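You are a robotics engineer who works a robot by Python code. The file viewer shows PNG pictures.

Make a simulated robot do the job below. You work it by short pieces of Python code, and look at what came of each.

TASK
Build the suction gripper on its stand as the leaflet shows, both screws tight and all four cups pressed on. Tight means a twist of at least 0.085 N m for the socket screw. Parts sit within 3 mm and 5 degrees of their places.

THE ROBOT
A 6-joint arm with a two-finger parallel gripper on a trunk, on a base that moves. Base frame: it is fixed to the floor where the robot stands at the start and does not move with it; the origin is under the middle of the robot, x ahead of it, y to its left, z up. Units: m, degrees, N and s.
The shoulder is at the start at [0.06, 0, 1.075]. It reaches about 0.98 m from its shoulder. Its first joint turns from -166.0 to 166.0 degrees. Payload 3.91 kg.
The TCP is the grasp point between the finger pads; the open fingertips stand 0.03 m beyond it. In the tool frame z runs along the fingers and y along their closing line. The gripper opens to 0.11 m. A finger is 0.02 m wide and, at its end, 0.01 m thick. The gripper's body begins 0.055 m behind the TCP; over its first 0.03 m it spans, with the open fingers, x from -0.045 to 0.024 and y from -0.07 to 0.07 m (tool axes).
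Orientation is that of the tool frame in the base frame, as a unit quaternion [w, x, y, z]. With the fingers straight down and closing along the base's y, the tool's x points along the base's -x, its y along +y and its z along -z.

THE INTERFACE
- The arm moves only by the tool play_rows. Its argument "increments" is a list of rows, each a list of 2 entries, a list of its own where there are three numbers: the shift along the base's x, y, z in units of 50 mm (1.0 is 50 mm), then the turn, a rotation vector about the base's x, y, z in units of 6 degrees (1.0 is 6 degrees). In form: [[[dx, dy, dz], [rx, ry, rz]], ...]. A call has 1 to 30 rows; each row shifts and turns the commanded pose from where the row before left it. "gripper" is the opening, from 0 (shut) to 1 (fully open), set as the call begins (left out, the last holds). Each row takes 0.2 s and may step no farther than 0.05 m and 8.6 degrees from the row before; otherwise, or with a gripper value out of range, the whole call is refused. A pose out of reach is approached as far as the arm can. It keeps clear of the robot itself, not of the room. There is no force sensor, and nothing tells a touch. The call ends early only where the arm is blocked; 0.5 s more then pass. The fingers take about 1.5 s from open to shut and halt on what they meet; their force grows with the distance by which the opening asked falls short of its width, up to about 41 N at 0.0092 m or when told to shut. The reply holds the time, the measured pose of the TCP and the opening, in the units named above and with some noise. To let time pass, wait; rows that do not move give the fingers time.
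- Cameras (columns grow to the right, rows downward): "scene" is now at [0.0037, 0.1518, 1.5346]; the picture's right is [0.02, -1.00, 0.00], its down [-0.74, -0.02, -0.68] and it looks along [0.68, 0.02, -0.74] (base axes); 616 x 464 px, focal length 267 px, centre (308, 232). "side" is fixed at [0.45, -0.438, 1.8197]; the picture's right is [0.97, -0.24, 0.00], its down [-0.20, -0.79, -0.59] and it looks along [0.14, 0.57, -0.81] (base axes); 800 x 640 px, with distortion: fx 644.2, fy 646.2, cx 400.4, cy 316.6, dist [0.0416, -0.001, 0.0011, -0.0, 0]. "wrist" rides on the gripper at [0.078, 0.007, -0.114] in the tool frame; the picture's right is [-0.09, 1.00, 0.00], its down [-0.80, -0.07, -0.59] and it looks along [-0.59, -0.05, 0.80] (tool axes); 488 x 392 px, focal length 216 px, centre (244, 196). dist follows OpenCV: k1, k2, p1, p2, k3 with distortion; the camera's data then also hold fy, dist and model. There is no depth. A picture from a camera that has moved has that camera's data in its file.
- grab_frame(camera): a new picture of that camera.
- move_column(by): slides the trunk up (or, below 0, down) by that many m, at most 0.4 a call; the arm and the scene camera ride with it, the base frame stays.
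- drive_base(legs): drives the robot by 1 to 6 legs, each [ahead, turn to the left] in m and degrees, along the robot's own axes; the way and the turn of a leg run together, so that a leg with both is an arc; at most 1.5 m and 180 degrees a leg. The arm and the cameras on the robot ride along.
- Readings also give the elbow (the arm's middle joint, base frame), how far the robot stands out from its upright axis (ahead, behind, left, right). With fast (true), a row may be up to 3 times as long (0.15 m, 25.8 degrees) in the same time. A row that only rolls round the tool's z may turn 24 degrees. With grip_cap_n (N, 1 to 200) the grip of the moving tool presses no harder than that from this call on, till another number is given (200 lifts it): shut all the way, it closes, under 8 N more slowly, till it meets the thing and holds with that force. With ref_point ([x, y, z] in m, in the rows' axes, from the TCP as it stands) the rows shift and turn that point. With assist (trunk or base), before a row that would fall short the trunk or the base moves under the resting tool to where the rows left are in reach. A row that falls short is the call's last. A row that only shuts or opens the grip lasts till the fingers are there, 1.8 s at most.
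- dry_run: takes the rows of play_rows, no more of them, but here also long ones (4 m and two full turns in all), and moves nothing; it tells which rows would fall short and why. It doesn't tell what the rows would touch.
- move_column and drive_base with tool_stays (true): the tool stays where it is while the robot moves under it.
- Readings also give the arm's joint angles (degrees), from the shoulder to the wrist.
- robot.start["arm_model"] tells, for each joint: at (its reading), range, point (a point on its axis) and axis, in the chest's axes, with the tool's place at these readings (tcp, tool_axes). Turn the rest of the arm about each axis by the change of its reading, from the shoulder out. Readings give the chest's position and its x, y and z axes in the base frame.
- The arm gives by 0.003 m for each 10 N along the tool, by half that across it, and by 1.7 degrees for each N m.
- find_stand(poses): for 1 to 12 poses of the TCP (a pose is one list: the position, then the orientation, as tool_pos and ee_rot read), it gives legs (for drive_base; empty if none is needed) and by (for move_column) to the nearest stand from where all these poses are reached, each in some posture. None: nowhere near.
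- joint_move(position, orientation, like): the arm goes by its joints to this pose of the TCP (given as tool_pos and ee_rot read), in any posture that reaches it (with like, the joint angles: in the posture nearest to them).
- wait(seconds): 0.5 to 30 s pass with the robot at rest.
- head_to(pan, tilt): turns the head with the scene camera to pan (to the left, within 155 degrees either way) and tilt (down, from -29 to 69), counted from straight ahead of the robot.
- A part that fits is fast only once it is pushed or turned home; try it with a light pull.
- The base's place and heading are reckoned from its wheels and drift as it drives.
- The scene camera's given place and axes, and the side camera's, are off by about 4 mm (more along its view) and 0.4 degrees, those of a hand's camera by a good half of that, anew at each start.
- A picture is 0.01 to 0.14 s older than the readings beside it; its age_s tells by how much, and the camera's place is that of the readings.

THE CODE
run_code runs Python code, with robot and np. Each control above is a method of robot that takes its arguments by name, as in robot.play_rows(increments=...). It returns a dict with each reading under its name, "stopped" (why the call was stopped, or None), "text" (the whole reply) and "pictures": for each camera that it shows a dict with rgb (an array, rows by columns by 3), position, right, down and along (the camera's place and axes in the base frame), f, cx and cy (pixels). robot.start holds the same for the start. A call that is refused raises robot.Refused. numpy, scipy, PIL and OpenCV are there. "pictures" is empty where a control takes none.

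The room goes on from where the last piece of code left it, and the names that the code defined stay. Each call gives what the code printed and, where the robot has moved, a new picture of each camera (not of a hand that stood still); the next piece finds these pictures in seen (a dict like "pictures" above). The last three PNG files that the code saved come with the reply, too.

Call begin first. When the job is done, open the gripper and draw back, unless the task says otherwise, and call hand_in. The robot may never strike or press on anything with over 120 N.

Request:
begin()

```text
The code runs in /workdir/runs/start0.
time_s: 0.0
tool_pos: [0.4232, -0.072, 1.1344]
ee_rot: [0.0, 0.0, 1.0, -0.001]
finger_gap: 0.1099
joint angles: [11.1, -1.9, 0.0, 119.2, 0.0, 62.7, -11.1]
elbow: [0.0855, -0.0051, 1.4766]
trunk travel left (down, up): [-0.5, 0.11]
robot x, y, heading: [0.0025, 0.0011, -0.1]
stands out: [0.472, 0.26, 0.263, 0.263]
chest position: [0.0011, 0.0008, 1.0738]
chest axes: [[1.0, 0.0, -0.0001], [0.0, 1.0, 0.0], [0.0001, 0.0, 1.0]]
head pan, tilt: [1.3, 47.4]
at 0 s; pictures: scene, wrist, side
```

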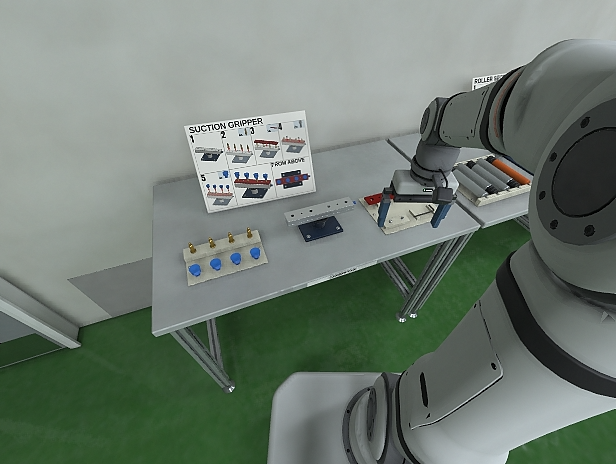

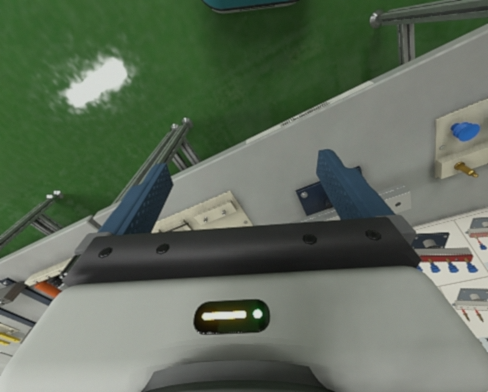

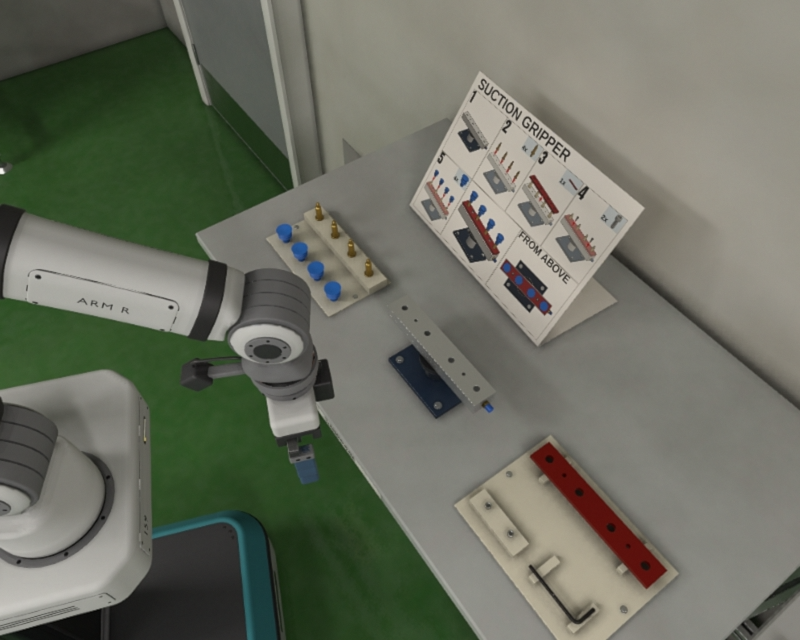

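```python
import cv2, json
from PIL import Image
s=robot.start
for k,v in s.items():
    if k not in('pictures',): print(k, v)
for c,p in s['pictures'].items():
    print(c,{k:v for k,v in p.items() if k!='rgb'})
def crop(p,box,name,sc=4):
    im=Image.fromarray(p['rgb'] if isinstance(p,dict) else p).crop(box)
    im=im.resize((int(im.width*sc),int(im.height*sc)),Image.LANCZOS); im.save(name)
crop(s['pictures']['side'],(400,60,660,360),'a.png',4)
crop(s['pictures']['scene'],(170,100,330,220),'b.png',7)
crop(s['pictures']['side'],(440,420,700,640),'c.png',4)
```

```text
stopped None
text time_s: 0.0
tool_pos: [0.4232, -0.072, 1.1344]
ee_rot: [0.0, 0.0, 1.0, -0.001]
finger_gap: 0.1099
joint angles: [11.1, -1.9, 0.0, 119.2, 0.0, 62.7, -11.1]
elbow: [0.0855, -0.0051, 1.4766]
trunk travel left (down, up): [-0.5, 0.11]
robot x, y, heading: [0.0025, 0.0011, -0.1]
stands out: [0.472, 0.26, 0.263, 0.263]
chest position: [0.0011, 0.0008, 1.0738]
chest axes: [[1.0, 0.0, -0.0001], [0.0, 1.0, 0.0], [0.0001, 0.0, 1.0]]
head pan, tilt: [1.3, 47.4]
time_s 0.0
tool_pos [0.4232, -0.072, 1.1344]
ee_rot [0.0, 0.0, 1.0, -0.001]
finger_gap 0.1099
joint angles [11.1, -1.9, 0.0, 119.2, 0.0, 62.7, -11.1]
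elbow [0.0855, -0.0051, 1.4766]
trunk travel left (down, up) [-0.5, 0.11]
robot x, y, heading [0.0025, 0.0011, -0.1]
stands out [0.472, 0.26, 0.263, 0.263]
chest position [0.0011, 0.0008, 1.0738]
chest axes [[1.0, 0.0, -0.0001], [0.0, 1.0, 0.0], [0.0001, 0.0, 1.0]]
head pan, tilt [1.3, 47.4]
arm_model {'at': [11.11, -1.95, 0.0, 119.23, -0.01, 62.71, -11.1], 'range': [[-164.0, 164.0], [-84.0, 118.0], [0.0, 0.0], [2.0, 147.0], [-164.0, 164.0], [-115.0, 115.0], [-172.0, 172.0]], 'point': [[0.06, 0.0, -0.1598], [0.0599, 0.0, 0.0002], [0.0559, 0.0008, 0.1201], [0.0837, -0.0047, 0.4012], [0.2039, -0.0283, 0.3805], [0.4233, -0.0714, 0.2652], [0.4234, -0.0714, 0.1952]], 'axis': [[0.0001, 0.0, -1.0], [0.1927, 0.9812, 0.0], [0.0, 0.0, 0.0], [0.1927, 0.9812, 0.0], [0.8721, -0.1713, -0.4583], [0.1926, 0.9813, -0.0002], [0.0002, -0.0002, -1.0]], 'slides': [False, False, False, False, False, False, False], 'tcp': [0.4234, -0.0715, 0.0602], 'tool_axes': [[-1.0, 0.0002, -0.0002], [0.0002, 1.0, -0.0002], [0.0002, -0.0002, -1.0]]}
scene {'position': array([0.0037, 0.1518, 1.5346]), 'right': array([ 0.0225, -0.9997,  0.    ]), 'down': array([-0.7362, -0.0166, -0.6765]), 'along': array([ 0.6764,  0.0152, -0.7364]), 'f': 266.8, 'cx': 308.0, 'cy': 232.0, 'age_s': 0.046}
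wrist {'position': array([ 0.3445, -0.0653,  1.2488]), 'right': array([ 8.840e-02,  9.961e-01, -3.000e-04]), 'down': array([ 0.8008, -0.0709,  0.5946]), 'along': array([ 0.5922, -0.0527, -0.8041]), 'f': 215.6, 'cx': 244.0, 'cy': 196.0, 'age_s': 0.044}
side {'position': array([ 0.45  , -0.438 ,  1.8197]), 'right': array([ 0.9703, -0.2418,  0.    ]), 'down': array([-0.1958, -0.7855, -0.5871]), 'along': array([ 0.142 ,  0.5697, -0.8095]), 'f': 644.2, 'cx': 400.4, 'cy': 316.6, 'fy': 646.2, 'dist': array([ 0.0416, -0.001 ,  0.0011, -0.    ,  0.    ]), 'model': 'radial', 'age_s': 0.034}
at 0 s; pictures: a.png, b.png, c.png
```

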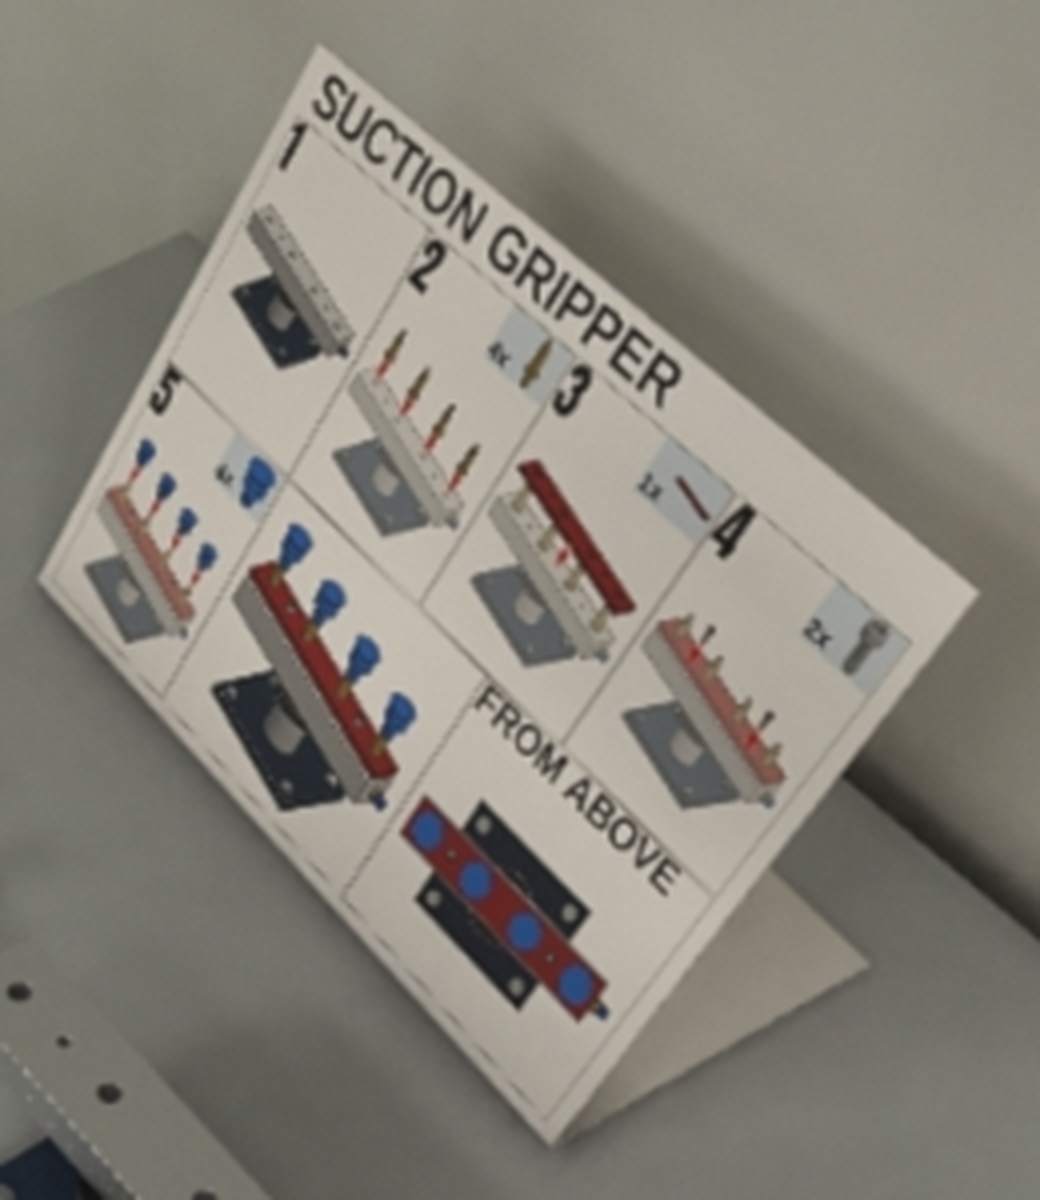

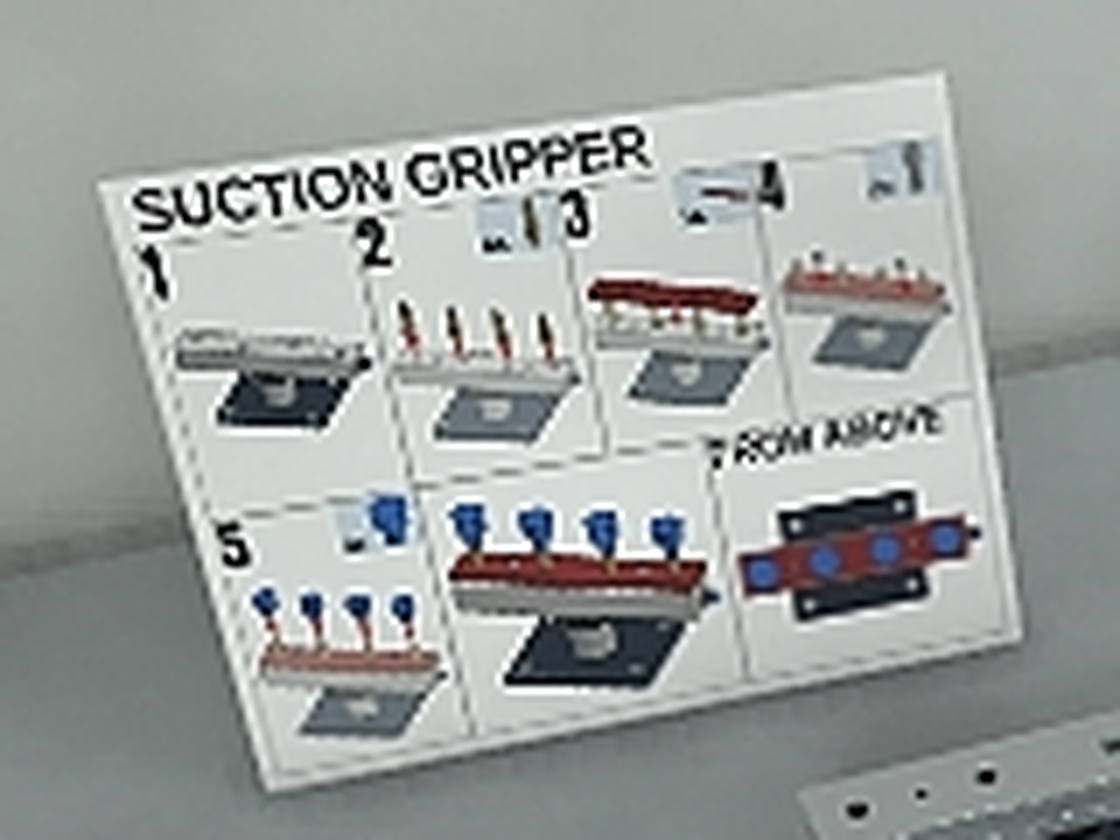

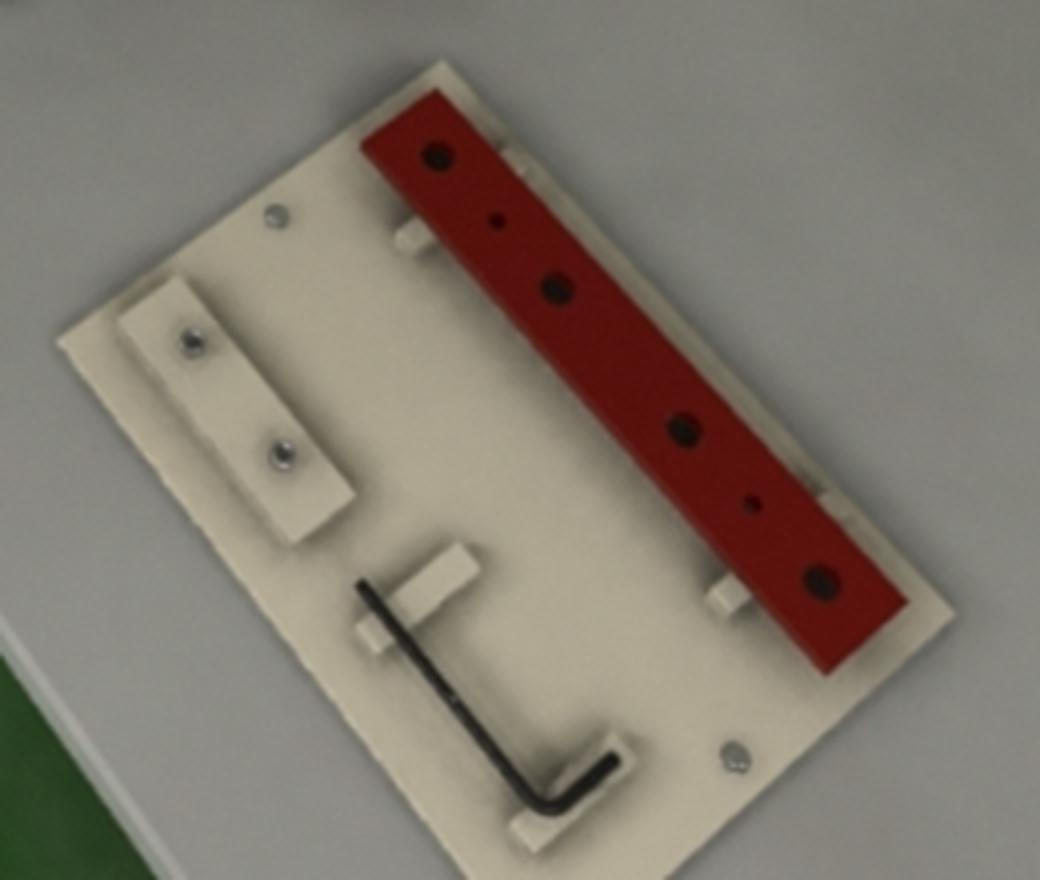

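```python
P=s['pictures']
crop(P['side'],(255,190,405,330),'a.png',7)
crop(P['side'],(375,290,515,430),'b.png',7)
crop(P['scene'],(170,180,470,300),'c.png',5)
```

```text
at 0 s; pictures: a.png, b.png, c.png
```

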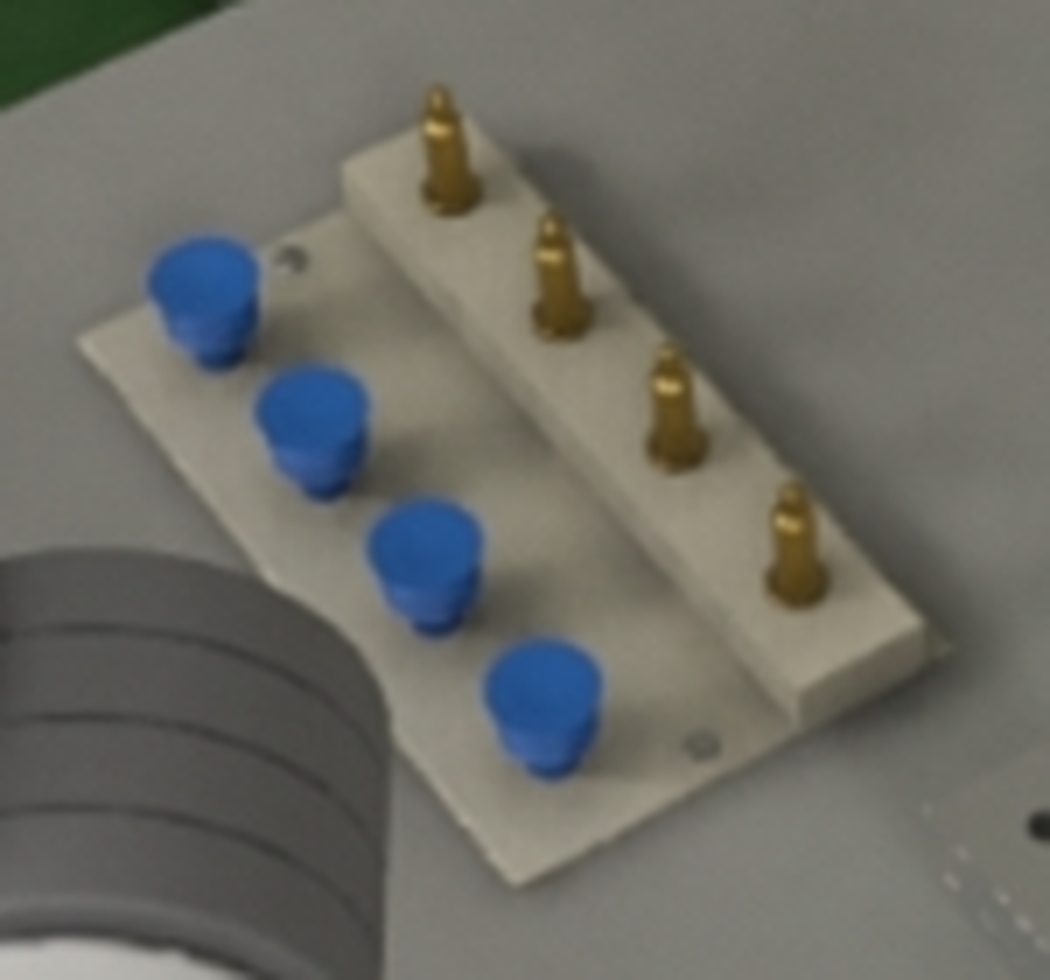

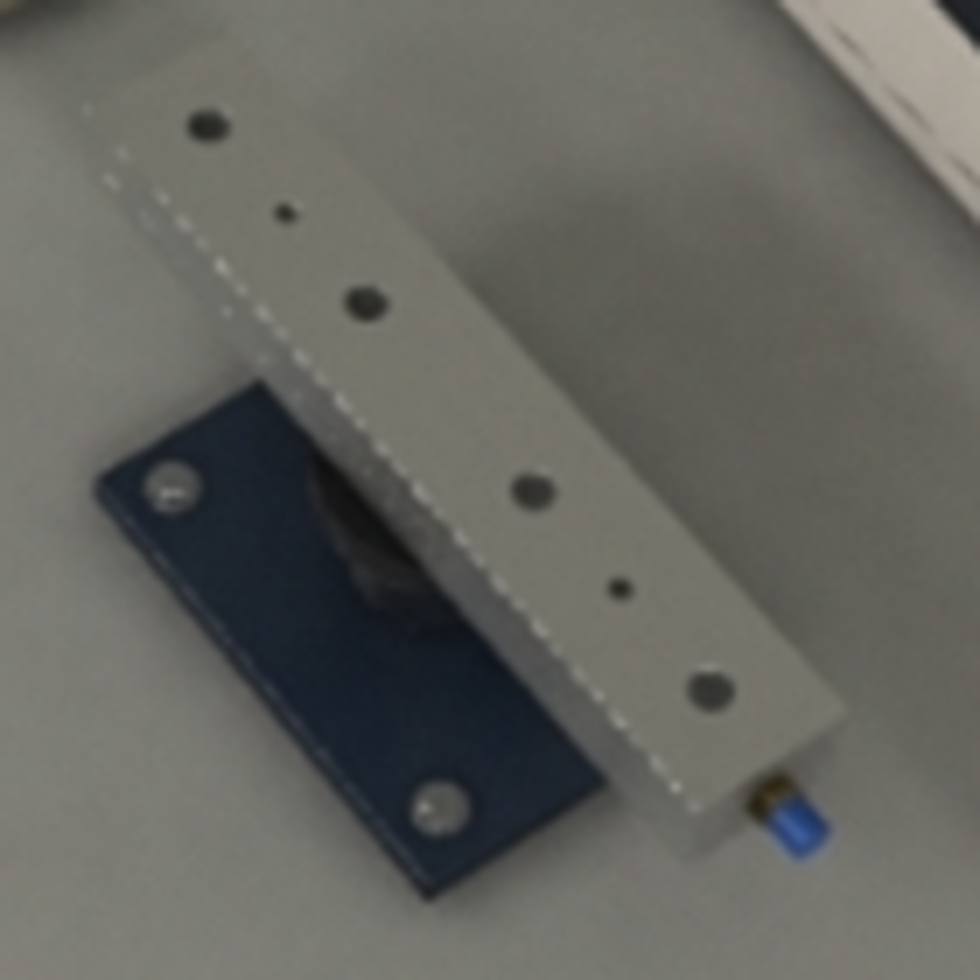

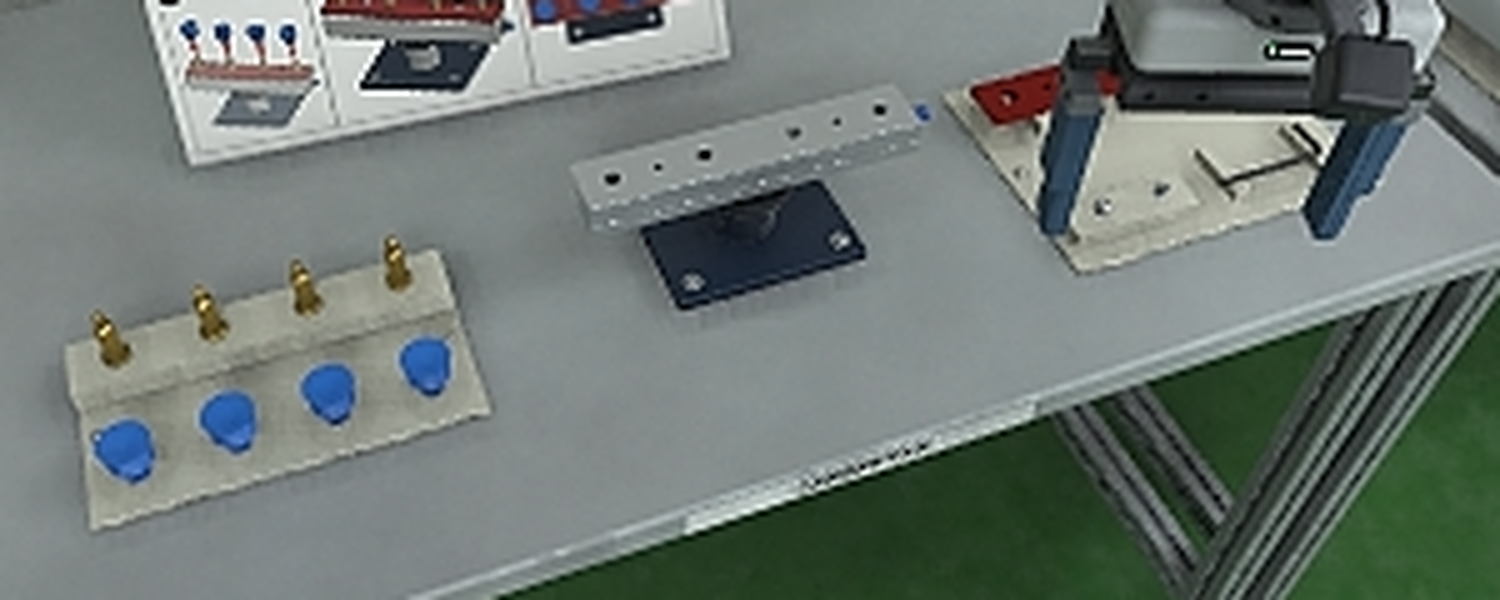

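```python
from scipy.spatial.transform import Rotation as Rot
from scipy.optimize import least_squares
np.set_printoptions(precision=4,suppress=True,linewidth=160)
def camR(p): 
    M=np.array([p['right'],p['down'],p['along']],float).T
    U,_,Vt=np.linalg.svd(M); return U@Vt
def Kof(p): return np.array([[p['f'],0,p['cx']],[0,p.get('fy',p['f']),p['cy']],[0,0,1.]])
def ray(p,uv):
    if 'dist' in p:
        n=cv2.undistortPoints(np.array([[uv]],float),Kof(p),np.array(p['dist'],float))[0,0]
    else: n=[(uv[0]-p['cx'])/p['f'],(uv[1]-p['cy'])/p['f']]
    d=camR(p)@np.array([n[0],n[1],1.]); return np.array(p['position'],float),d/np.linalg.norm(d)
def proj(p,X):
    X=np.atleast_2d(X); Y=(X-p['position'])@camR(p)
    if 'dist' in p:
        return cv2.projectPoints(Y,np.zeros(3),np.zeros(3),Kof(p),np.array(p['dist'],float))[0][:,0]
    return Y[:,:2]/Y[:,2:]*p['f']+[p['cx'],p['cy']]
def tri(obs):
    A=np.zeros((3,3));b=np.zeros(3);rs=[ray(p,uv) for p,uv in obs]
    for o,d in rs:
        M=np.eye(3)-np.outer(d,d);A+=M;b+=M@o
    X=np.linalg.solve(A,b)
    return X,[round(float(np.linalg.norm(np.cross(X-o,d))),4) for o,d in rs]
def onz(p,uv,z):
    o,d=ray(p,uv); return o+d*(z-o[2])/d[2]
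sa=lambda u,v:(255+u/7,190+v/7)
sb=lambda u,v:(375+u/7,290+v/7)
sc_=lambda u,v:(170+u/5,180+v/5)
sd=lambda u,v:(440+u/4,420+v/4)
for n,a,b in [('h1',sb(208,126),sc_(612,178)),('h2',sb(366,303),sc_(704,155)),('h3',sb(533,492),sc_(794,132)),('h4',sb(711,691),sc_(880,110)),
  ('bolt1',sb(172,487),sc_(693,282)),('bolt2',sb(440,807),sc_(840,240)),
  ('stem1top',sa(438,92),sc_(98,315)),('stem4top',sa(791,487),sc_(390,238)),('cup1',sa(204,280),sc_(124,440)),('cup4',sa(543,686),sc_(425,357)),
  ('trayc',sa(516,886),sc_(490,412)),('trayc2',sa(78,341),sc_(91,528)),('tray2c',sd(58,343),sc_(1080,272)),('scr1',sd(192,342),sc_(1103,206)),('scr2',sd(283,455),sc_(1161,189)),('redh1',sd(437,156),sc_(1008,99))]:
    print(n,*tri([(P['side'],a),(P['scene'],b)]))
for n,a,b in [('leafTL',(479,71),(184,126)),('leafTR',(645,208),(304.5,110)),('leafBR',(538,346),(316,191)),('leafBL',(410,205),(208,213)),('tableFL',(196,235),(152,333))]:
    print(n,*tri([(P['side'],a),(P['scene'],b)]))
```

```text
h1 [0.6218 0.2114 0.9307] [0.0073, 0.0073]
h2 [0.6462 0.152  0.9294] [0.0076, 0.0076]
h3 [0.6703 0.0917 0.929 ] [0.0079, 0.0079]
h4 [0.6948 0.0319 0.9281] [0.0082, 0.0082]
bolt1 [0.5999 0.1581 0.8551] [0.0077, 0.0077]
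bolt2 [0.6416 0.0557 0.8542] [0.0084, 0.0084]
stem1top [0.519  0.521  0.9092] [0.0055, 0.0055]
stem4top [0.5865 0.3532 0.9086] [0.007, 0.007]
cup1 [0.4441 0.4891 0.8844] [0.0062, 0.0062]
cup4 [0.5115 0.3232 0.8819] [0.0065, 0.0065]
trayc [0.4944 0.2843 0.8489] [0.0065, 0.0065]
trayc2 [0.4051 0.507  0.8506] [0.0063, 0.0063]
tray2c [ 0.6222 -0.1113  0.8451] [0.0101, 0.0101]
scr1 [ 0.6672 -0.1303  0.8657] [0.0093, 0.0093]
scr2 [ 0.6875 -0.1766  0.8629] [0.0102, 0.0102]
redh1 [ 0.7861 -0.0807  0.861 ] [0.0094, 0.0094]
leafTL [0.8557 0.5811 1.1128] [0.0068, 0.0068]
leafTR [0.9978 0.1821 1.1082] [0.0083, 0.0083]
leafBR [0.8519 0.1325 0.847 ] [0.0092, 0.0092]
leafBL [0.7149 0.5348 0.8476] [0.0073, 0.0073]
tableFL [0.2668 0.5584 0.8438] [0.0065, 0.0065]
at 0 s; pictures: none, as the robot has not moved
```

```python
import time,datetime
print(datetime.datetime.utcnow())
for i in range(5):
    r=robot.wait(seconds=0.5); print(r['time_s'],r['tool_pos'],r['ee_rot'],r['finger_gap'],r['robot x, y, heading'],r['chest position'],r['joint angles'])
def Rdown(yaw):
    return Rot.from_euler('z',yaw,degrees=True)*Rot.from_quat([0,1,0,0])
def wxyz(R):
    q=R.as_quat(); return [float(q[3]),float(q[0]),float(q[1]),float(q[2])]
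poses=[list(p)+wxyz(Rdown(22)) for p in [(0.444,0.489,0.89),(0.519,0.521,0.92),(0.823,-0.171,0.88),(0.66,0.12,0.96),(0.72,-0.25,0.88)]]
print(robot.find_stand(poses=poses)['text'])
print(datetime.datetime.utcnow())
```

```text
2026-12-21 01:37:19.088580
0.5 [0.4233, -0.0721, 1.1344] [0.0, 0.0, 1.0, -0.001] 0.1099 [0.0025, 0.0011, -0.1] [0.0011, 0.0008, 1.0738] [11.1, -1.9, 0.0, 119.2, 0.0, 62.7, -11.1]
1.0 [0.4232, -0.072, 1.1344] [0.0, 0.0, 1.0, -0.001] 0.1099 [0.0025, 0.0011, -0.1] [0.0011, 0.0008, 1.0738] [11.1, -1.9, 0.0, 119.2, 0.0, 62.7, -11.1]
1.5 [0.4232, -0.072, 1.1344] [0.0, 0.0, 1.0, -0.001] 0.1099 [0.0025, 0.0011, -0.1] [0.0011, 0.0008, 1.0738] [11.1, -1.9, 0.0, 119.2, 0.0, 62.7, -11.1]
2.0 [0.4232, -0.072, 1.1344] [0.0, 0.0, 1.0, -0.001] 0.1099 [0.0025, 0.0011, -0.1] [0.0011, 0.0008, 1.0738] [11.1, -1.9, 0.0, 119.2, 0.0, 62.7, -11.1]
2.5 [0.4232, -0.072, 1.1344] [0.0, 0.0, 1.0, -0.001] 0.1099 [0.0025, 0.0011, -0.1] [0.0011, 0.0008, 1.0738] [11.1, -1.9, 0.0, 119.2, 0.0, 62.7, -11.1]
legs: [[0.15, 0.0]]
by: 0.0
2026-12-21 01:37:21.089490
at 3 s; pictures: scene, wrist, side
```

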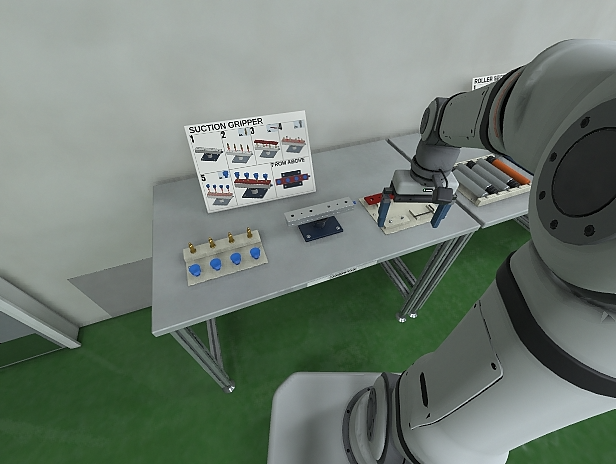

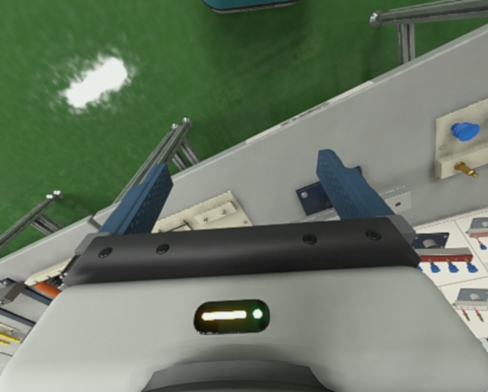

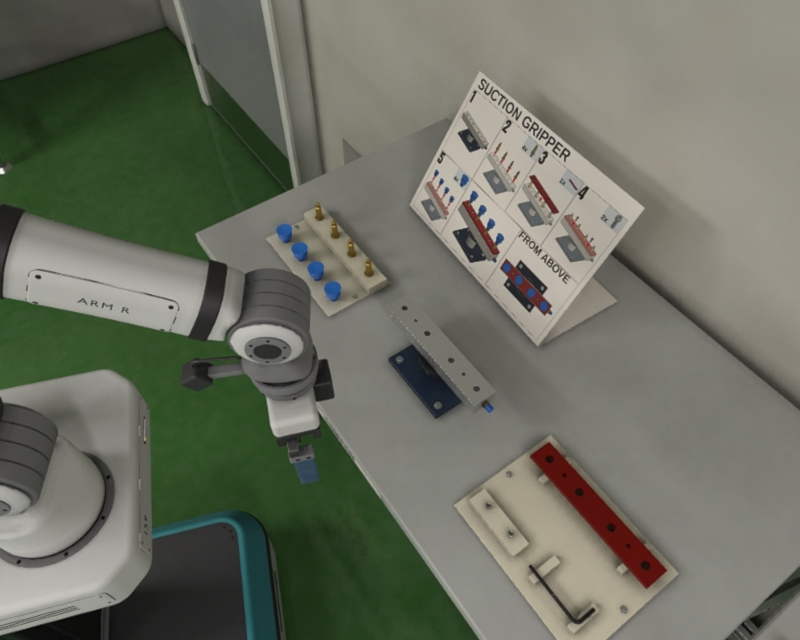

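```python
for uv in [(230,389),(402,319),(412,316)]:
    print(onz(P['scene'],uv,0.0))
r=robot.drive_base(legs=[[0,-30],[0.15,0],[0,52]])
print(r['text'])
```

```text
[0.3237 0.5545 0.    ]
[ 0.716  -0.3973  0.    ]
[ 0.7365 -0.462   0.    ]
time_s: 8.5
tool_pos: [0.5515, 0.0043, 1.1352]
ee_rot: [0.001, -0.186, 0.983, 0.0]
finger_gap: 0.1099
joint angles: [11.1, -2.0, 0.0, 119.2, 0.1, 62.7, -11.1]
elbow: [0.209, -0.0599, 1.478]
trunk travel left (down, up): [-0.5, 0.11]
robot x, y, heading: [0.1308, -0.0803, 21.4]
stands out: [0.472, 0.26, 0.263, 0.263]
chest position: [0.1298, -0.0839, 1.075]
chest axes: [[0.9308, 0.3654, 0.0002], [-0.3654, 0.9308, -0.0003], [-0.0003, 0.0002, 1.0]]
head pan, tilt: [1.3, 47.4]
at 8 s; pictures: scene, wrist, side
```

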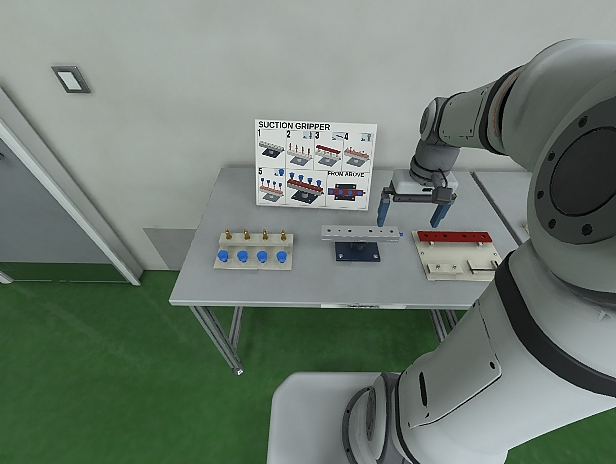

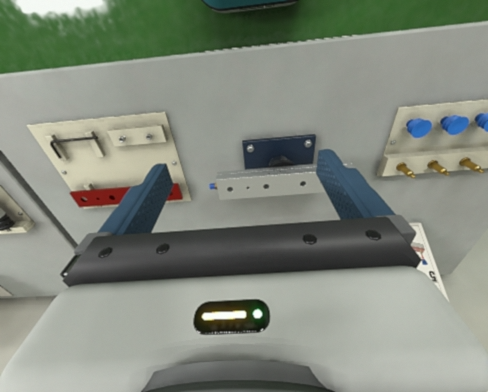

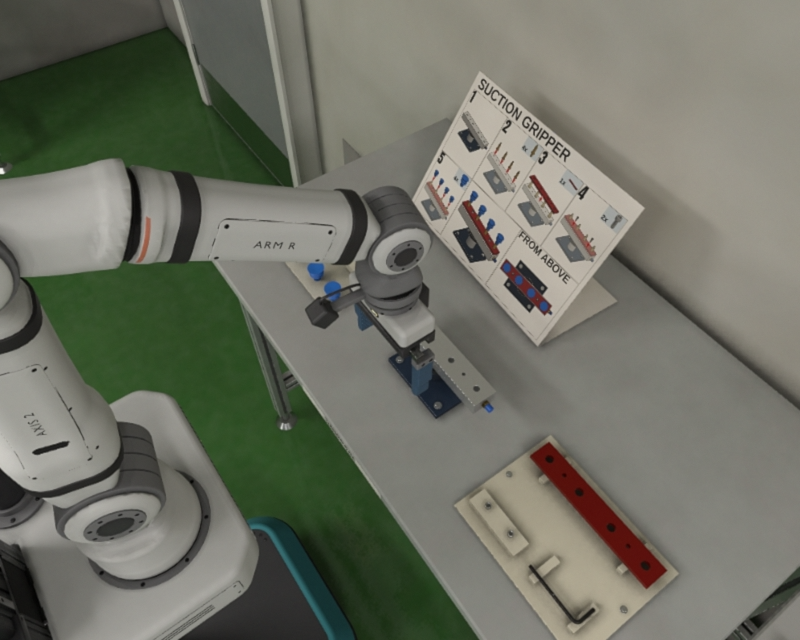

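```python
YAW=22.0
RT=Rot.from_euler('z',YAW,degrees=True)
def T2B(p): return RT.apply(np.array(p,float))
def B2T(p): return RT.inv().apply(np.array(p,float))
def Rq(q): return Rot.from_quat([q[1],q[2],q[3],q[0]])
def RD(yaw=0,pitch=0,roll=0):
    # tool down in table frame; pitch>0 tips the fingers forward (along the yawed n axis)
    return RT*Rot.from_euler('z',yaw,degrees=True)*Rot.from_euler('y',-pitch,degrees=True)*Rot.from_euler('x',roll,degrees=True)*Rot.from_quat([0,1,0,0])
class St: pass
S=St(); S.r=r; S.p=np.array(r['tool_pos']); S.R=Rq(r['ee_rot']); S.log=[]
def upd(r):
    S.r=r; return r
def mp(): return np.array(S.r['tool_pos'])
def mR(): return Rq(S.r['ee_rot'])
def rows_to(p0,R0,p1,R1,step=0.025,astep=6.0):
    dp=p1-p0; rv=(R1*R0.inv()).as_rotvec(degrees=True)
    n=int(max(1,np.ceil(np.linalg.norm(dp)/step),np.ceil(np.linalg.norm(rv)/astep)))
    return [[list(map(float,dp/n/0.05)),list(map(float,rv/n/6))] for _ in range(n)]
def play(rows,**kw):
    r=None
    for i in range(0,len(rows),30):
        r=upd(robot.play_rows(increments=rows[i:i+30],**kw))
        if r['stopped']: print('STOPPED',r['stopped']); break
    return r
def stat(tag=''):
    e=RT.inv().apply((mR()*S.R.inv()).as_rotvec(degrees=True))
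    print(tag,'T',B2T(mp()),'err mm',np.round(B2T(mp()-S.p)*1000,1),'deg',np.round(e,2),'gap',S.r['finger_gap'],'j',S.r['joint angles'],'chest z',S.r['chest position'][2])
def go(pT=None,R=None,step=0.025,astep=6.0,v=True,**kw):
    p1=S.p.copy() if pT is None else T2B(pT); R1=S.R if R is None else R
    r=play(rows_to(S.p,S.R,p1,R1,step,astep),**kw)
    if r['stopped']: S.p=mp(); S.R=mR()
    else: S.p=p1; S.R=R1
    if v: stat()
    return r
def pT(): return B2T(S.p)
def rel(d,**kw): return go(pT()+np.array(d,float),**kw)
def grip(g,cap=None,v=True):
    kw={} if cap is None else {'grip_cap_n':cap}
    r=upd(robot.play_rows(increments=[[[0,0,0],[0,0,0]]],gripper=float(np.clip(g/0.11,0,1)),**kw))
    if v: stat('grip')
    return r
def snap(cam='wrist',n=1):
    ps=[]
    for i in range(n):
        r=robot.grab_frame(camera=cam); ps.append(r['pictures'][cam])
    p=dict(ps[-1]); p['img']=np.mean([q['rgb'].astype(np.float32) for q in ps],0); p['rgb']=p['img'].round().astype(np.uint8)
    if 'tool_pos' in r: S.r=r
    p['tp']=mp(); p['tR']=mR(); p['gap']=S.r['finger_gap']; p['j']=S.r['joint angles']; p['cp']=S.p.copy(); p['cR']=S.R
    return p
r=go([0.66,-0.133,1.06],RD())
print(r['text'],r['pictures'].keys())
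t0=time.time(); r=robot.grab_frame(camera='wrist'); print(r['text'],r.keys(),time.time()-t0)
```

```text
T [ 0.6597 -0.1326  1.0601] err mm [-0.3  0.4  0.1] deg [-0.09  0.13 -0.1 ] gap 0.1099 j [-0.1, 21.2, 0.0, 101.7, -0.1, 57.3, -0.4] chest z 1.0751
time_s: 10.6
tool_pos: [0.6613, 0.1242, 1.0601]
ee_rot: [-0.001, -0.19, 0.982, -0.001]
finger_gap: 0.1099
joint angles: [-0.1, 21.2, 0.0, 101.7, -0.1, 57.3, -0.4]
elbow: [0.3535, 0.0042, 1.4321]
joints allow a turn about the tool's z of: [170.0, -170.0]
trunk travel left (down, up): [-0.5, 0.11]
robot x, y, heading: [0.1308, -0.0803, 21.5]
stands out: [0.616, 0.26, 0.263, 0.263]
chest position: [0.13, -0.0842, 1.0751]
chest axes: [[0.9307, 0.3658, 0.0001], [-0.3658, 0.9307, 0.0], [-0.0001, -0.0001, 1.0]]
head pan, tilt: [1.3, 47.4] dict_keys([])
taken dict_keys(['stopped', 'text', 'taken', 'pictures']) 0.8175089359283447
at 11 s; pictures: scene, wrist, side
```

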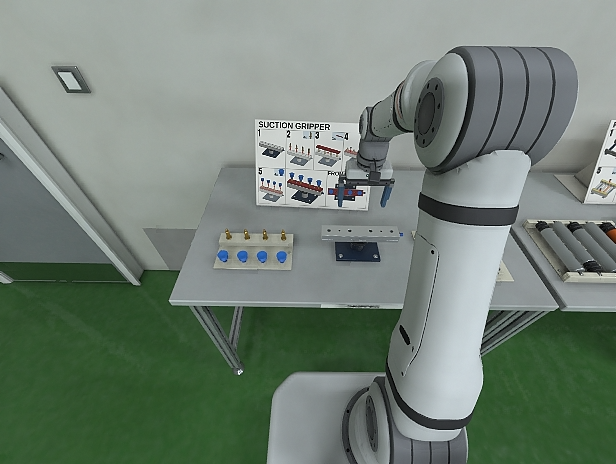

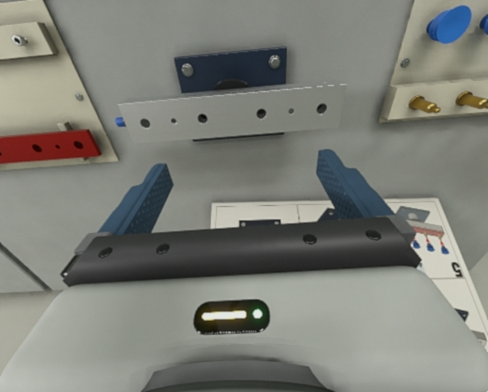

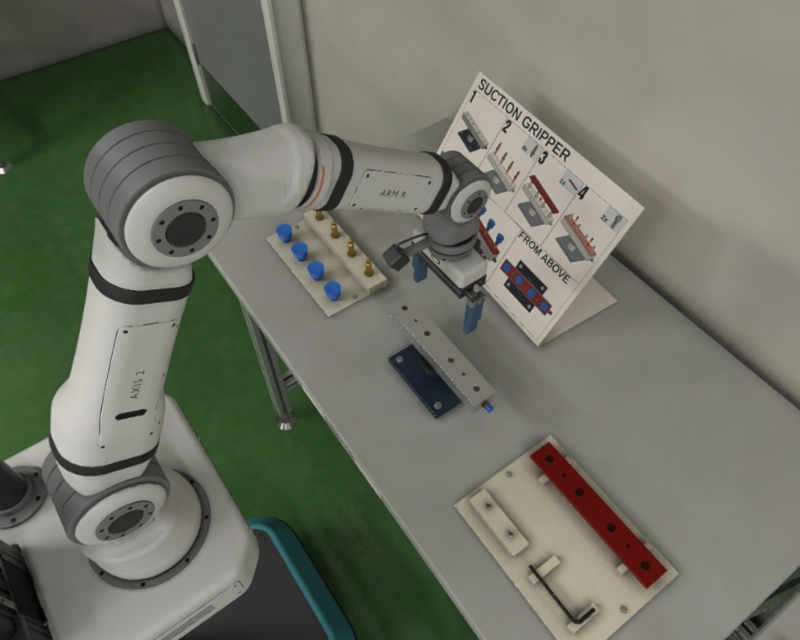

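```python
go([0.74,0.01,1.10],RD(0,20))
go([0.86,0.01,1.075],RD(0,40))
p=snap('wrist',4)
def rect(p,O,ex,ey,w,h,res,name=None,img=None):
    # resample the picture on a plane (base frame): O top-left, ex, ey unit vectors
    us,vs=np.meshgrid(np.arange(int(w/res))*res,np.arange(int(h/res))*res)
    X=O+us[...,None]*ex+vs[...,None]*ey
    uv=proj(p,X.reshape(-1,3)).reshape(*us.shape,2).astype(np.float32)
    im=cv2.remap(p['rgb'] if img is None else img,uv[...,0]-0.5,uv[...,1]-0.5,cv2.INTER_CUBIC)
    if name: Image.fromarray(im).save(name)
    return im
Image.fromarray(p['rgb'][::-1,::-1]).resize((1464,1176),Image.LANCZOS).save('a.png')
```

```text
T [0.7388 0.0113 1.0998] err mm [-1.2  1.3 -0.2] deg [-0.09  0.19 -0.01] gap 0.1099 j [-15.5, 23.1, 0.0, 94.1, -7.3, 43.8, 19.3] chest z 1.0751
 T [0.8596 0.0106 1.0754] err mm [-0.4  0.6  0.4] deg [0.31 0.   0.09] gap 0.1099 j [-14.0, 34.0, 0.0, 86.1, -22.6, 22.2, 31.6] chest z 1.0751
at 14 s; pictures: scene, wrist, side, a.png
```

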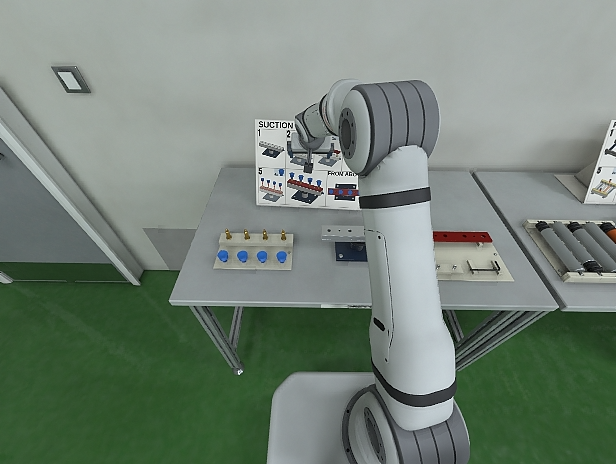

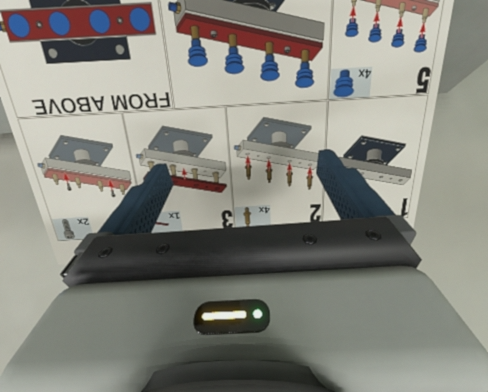

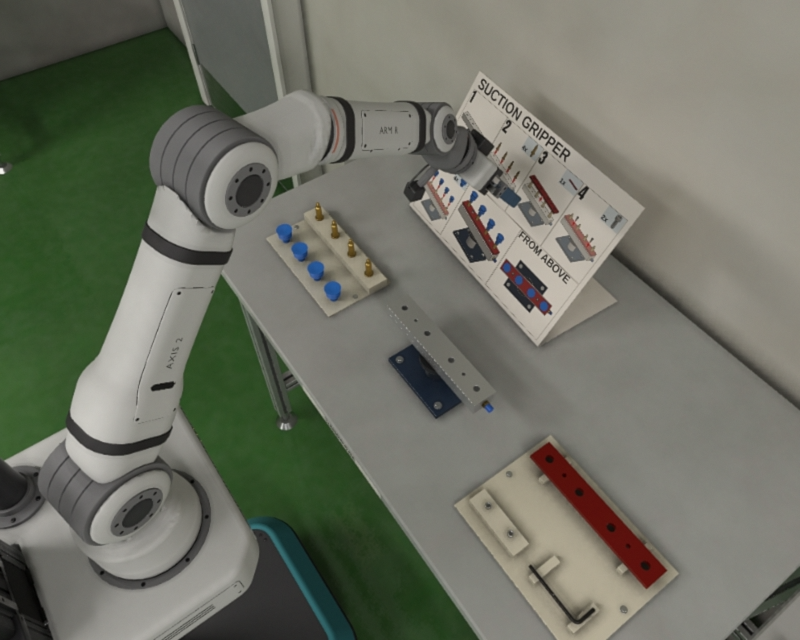

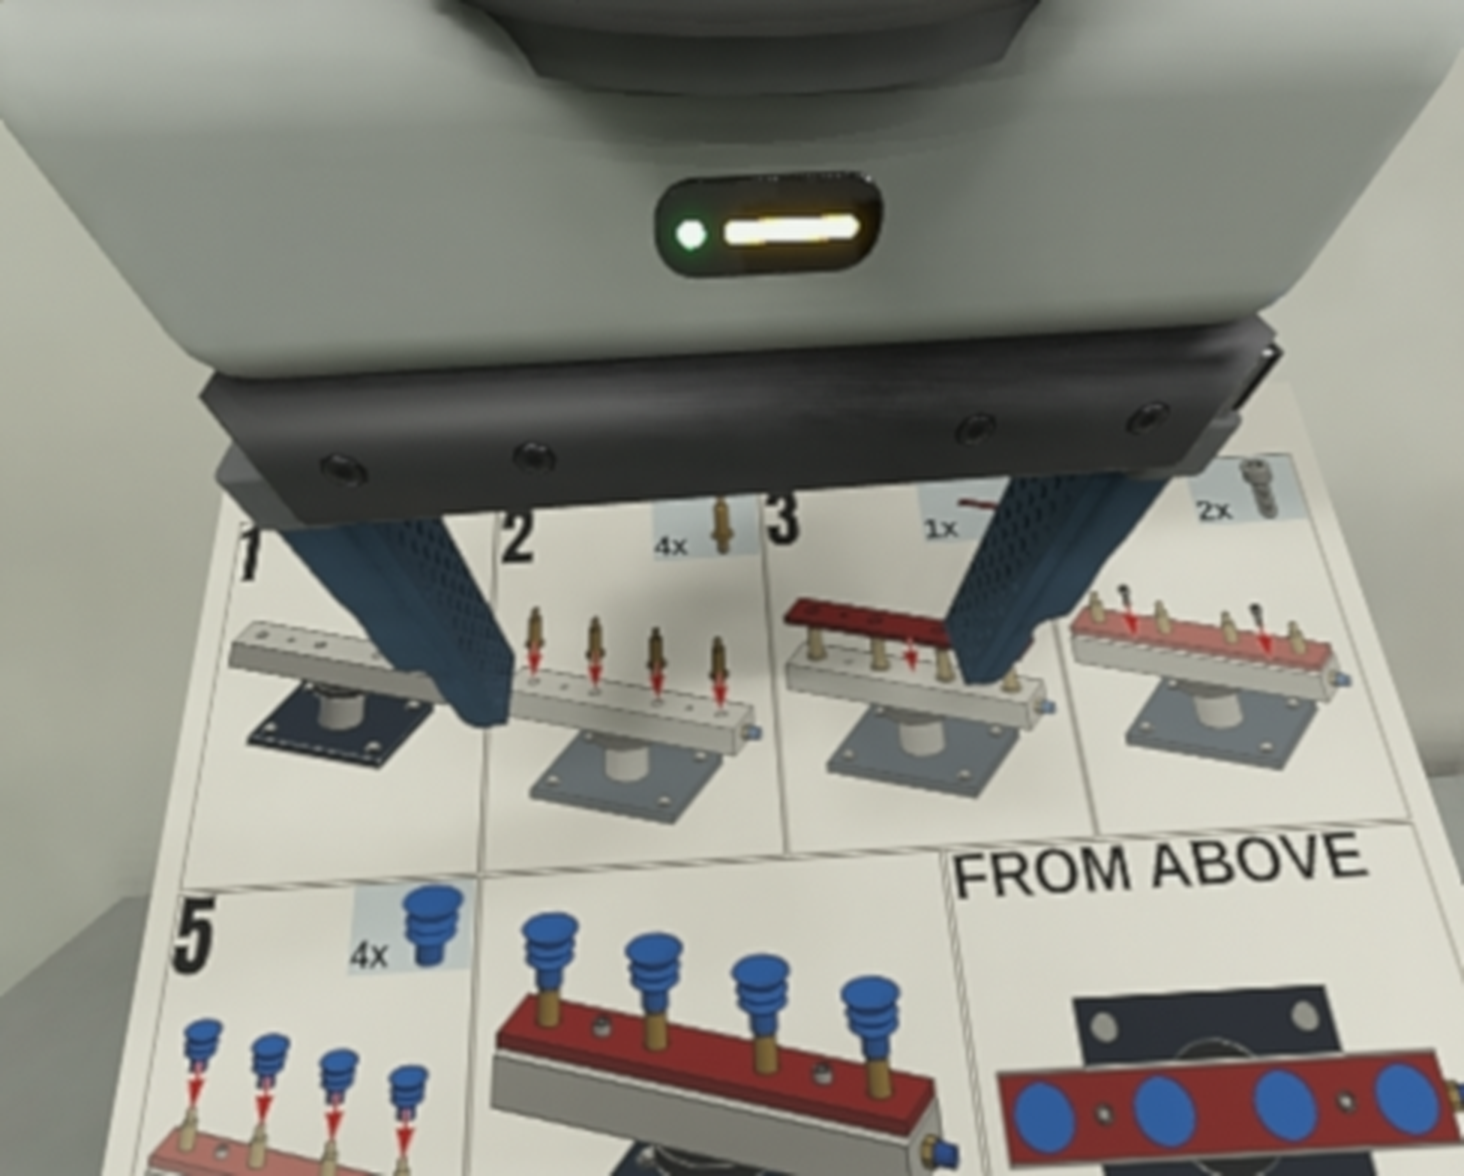

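```python
go([0.74,0.01,1.10],RD(0,20),v=False)
VM=[]
for pos,yaw,pit in [([0.656,-0.133,1.02],0,0),([0.656,-0.133,0.985],0,0),([0.68,-0.07,0.985],0,0),([0.68,-0.195,0.985],0,0),([0.656,-0.133,1.0],45,0),([0.656,-0.133,1.0],90,0),([0.656,-0.133,1.0],150,0),([0.656,-0.133,1.02],30,0),([0.656,-0.133,1.0],-45,0),([0.656,-0.133,1.0],-90,0),([0.656,-0.133,1.0],-150,0),([0.656,-0.133,1.02],-30,0),([0.67,-0.133,1.0],0,-20),([0.656,-0.133,1.0],0,20)]:
    go(pos,RD(yaw,pit),astep=8)
    robot.wait(seconds=0.5)
    upd(robot.wait(seconds=0.5))
    VM.append(snap('wrist',2))
def sheet(ims,cols,name,sc=1):
    h,w=ims[0].shape[:2]; rws=(len(ims)+cols-1)//cols
    M=np.zeros((rws*h,cols*w,3),np.uint8)
    for i,im in enumerate(ims): M[i//cols*h:(i//cols+1)*h,i%cols*w:(i%cols+1)*w]=im
    Image.fromarray(M).resize((int(M.shape[1]*sc),int(M.shape[0]*sc)),Image.LANCZOS).save(name)
sheet([p['rgb'][:250] for p in VM],3,'a.png')
for p in VM:
    print(p['tR'].inv().apply(p['position']-p['tp']),(p['tR'].inv()*Rot.from_matrix(camR(p))).as_rotvec(degrees=True))
```

```text
T [ 0.6576 -0.1316  1.0196] err mm [ 1.6  1.4 -0.4] deg [-0.04 -0.23  0.26] gap 0.1099 j [-0.1, 23.4, 0.0, 105.4, -0.2, 51.1, -0.5] chest z 1.075
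 T [ 0.6576 -0.1325  0.9844] err mm [ 1.6  0.5 -0.6] deg [-0.16 -0.2   0.15] gap 0.1099 j [-0.1, 26.4, 0.0, 107.0, -0.2, 46.4, -0.5] chest z 1.0751
 T [ 0.6807 -0.0695  0.9833] err mm [ 0.7  0.5 -1.7] deg [ 0.2  -0.16  0.04] gap 0.1099 j [-6.8, 29.5, 0.0, 101.6, 0.1, 48.8, 6.0] chest z 1.0751
 T [ 0.6804 -0.1937  0.9842] err mm [ 0.4  1.3 -0.8] deg [ 0.32 -0.18  0.26] gap 0.1099 j [6.7, 29.6, 0.0, 101.5, 0.4, 48.9, -7.7] chest z 1.0758
 T [ 0.6571 -0.1323  1.0012] err mm [1.1 0.7 1.2] deg [-0.09 -0.14  0.16] gap 0.1099 j [-0.1, 25.0, 0.0, 106.4, -0.1, 48.4, -45.6] chest z 1.0758
 T [ 0.6569 -0.1327  1.0014] err mm [0.9 0.3 1.4] deg [0.   0.   0.17] gap 0.1099 j [0.0, 25.0, 0.0, 106.3, 0.0, 48.6, -90.8] chest z 1.0758
 T [ 0.6564 -0.132   0.9994] err mm [ 0.4  1.  -0.6] deg [-0.16  0.2   0.32] gap 0.1099 j [-0.1, 25.2, 0.0, 106.2, -0.1, 48.7, -150.6] chest z 1.0758
 T [ 0.6558 -0.1331  1.0211] err mm [-0.2 -0.1  1.1] deg [ 0.   0.  -0.3] gap 0.1099 j [0.0, 23.4, 0.0, 105.2, 0.0, 51.4, -30.3] chest z 1.0758
 T [ 0.6563 -0.1327  1.0009] err mm [0.3 0.3 0.9] deg [ 0.03  0.25 -0.07] gap 0.1099 j [0.0, 25.1, 0.0, 106.1, -0.1, 49.0, 44.6] chest z 1.0759
 T [ 0.6563 -0.1327  1.0012] err mm [0.3 0.3 1.2] deg [-0.03 -0.16 -0.24] gap 0.1099 j [0.0, 24.9, 0.0, 106.4, -0.1, 48.5, 89.7] chest z 1.0758
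 T [ 0.6563 -0.1327  1.0007] err mm [0.3 0.3 0.7] deg [-0.01  0.11 -0.15] gap 0.1099 j [0.0, 25.1, 0.0, 106.2, -0.1, 48.9, 149.6] chest z 1.0758
 T [ 0.6551 -0.1318  1.0212] err mm [-0.9  1.2  1.2] deg [0.1  0.21 0.09] gap 0.1099 j [0.0, 23.3, 0.0, 105.3, 0.2, 51.5, 29.2] chest z 1.0758
 T [ 0.6693 -0.1316  0.9997] err mm [-0.7  1.4 -0.3] deg [-0.09 -0.04  0.13] gap 0.1099 j [-0.2, 36.0, 0.0, 89.3, -0.2, 74.6, -0.4] chest z 1.0759
 T [ 0.656  -0.1342  1.0008] err mm [-0.  -1.2  0.8] deg [ 0.24  0.01 -0.07] gap 0.1099 j [0.2, 18.0, 0.0, 120.0, 1.1, 22.0, -1.6] chest z 1.0758
[ 0.0798  0.0059 -0.1141] [-27.4065 -30.1095  91.4603]
[ 0.0779  0.0058 -0.1157] [-27.3734 -30.1535  91.513 ]
[ 0.0788  0.0065 -0.1145] [-27.4656 -30.2578  91.4189]
[ 0.0767  0.0064 -0.1161] [-27.3913 -30.2055  91.4946]
[ 0.0797  0.0087 -0.1127] [-27.6654 -30.3252  91.5615]
[ 0.0791  0.0078 -0.1124] [-27.6329 -30.2629  91.2468]
[ 0.0784  0.0083 -0.1141] [-27.605  -30.2061  91.6247]
[ 0.0765  0.0063 -0.1146] [-27.5843 -29.9899  91.4541]
[ 0.0769  0.0068 -0.1136] [-27.5681 -29.981   91.6209]
[ 0.0778  0.0062 -0.1147] [-27.7066 -30.3429  91.4139]
[ 0.0775  0.0069 -0.1133] [-27.6502 -30.2715  91.4747]
[ 0.0768  0.0067 -0.1125] [-27.6685 -30.1683  91.5083]
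[ 0.0802  0.0063 -0.1151] [-27.6722 -30.1245  91.7179]
[ 0.0787  0.0077 -0.1158] [-27.4721 -30.1512  91.362 ]
at 56 s; pictures: scene, wrist, side, a.png
```

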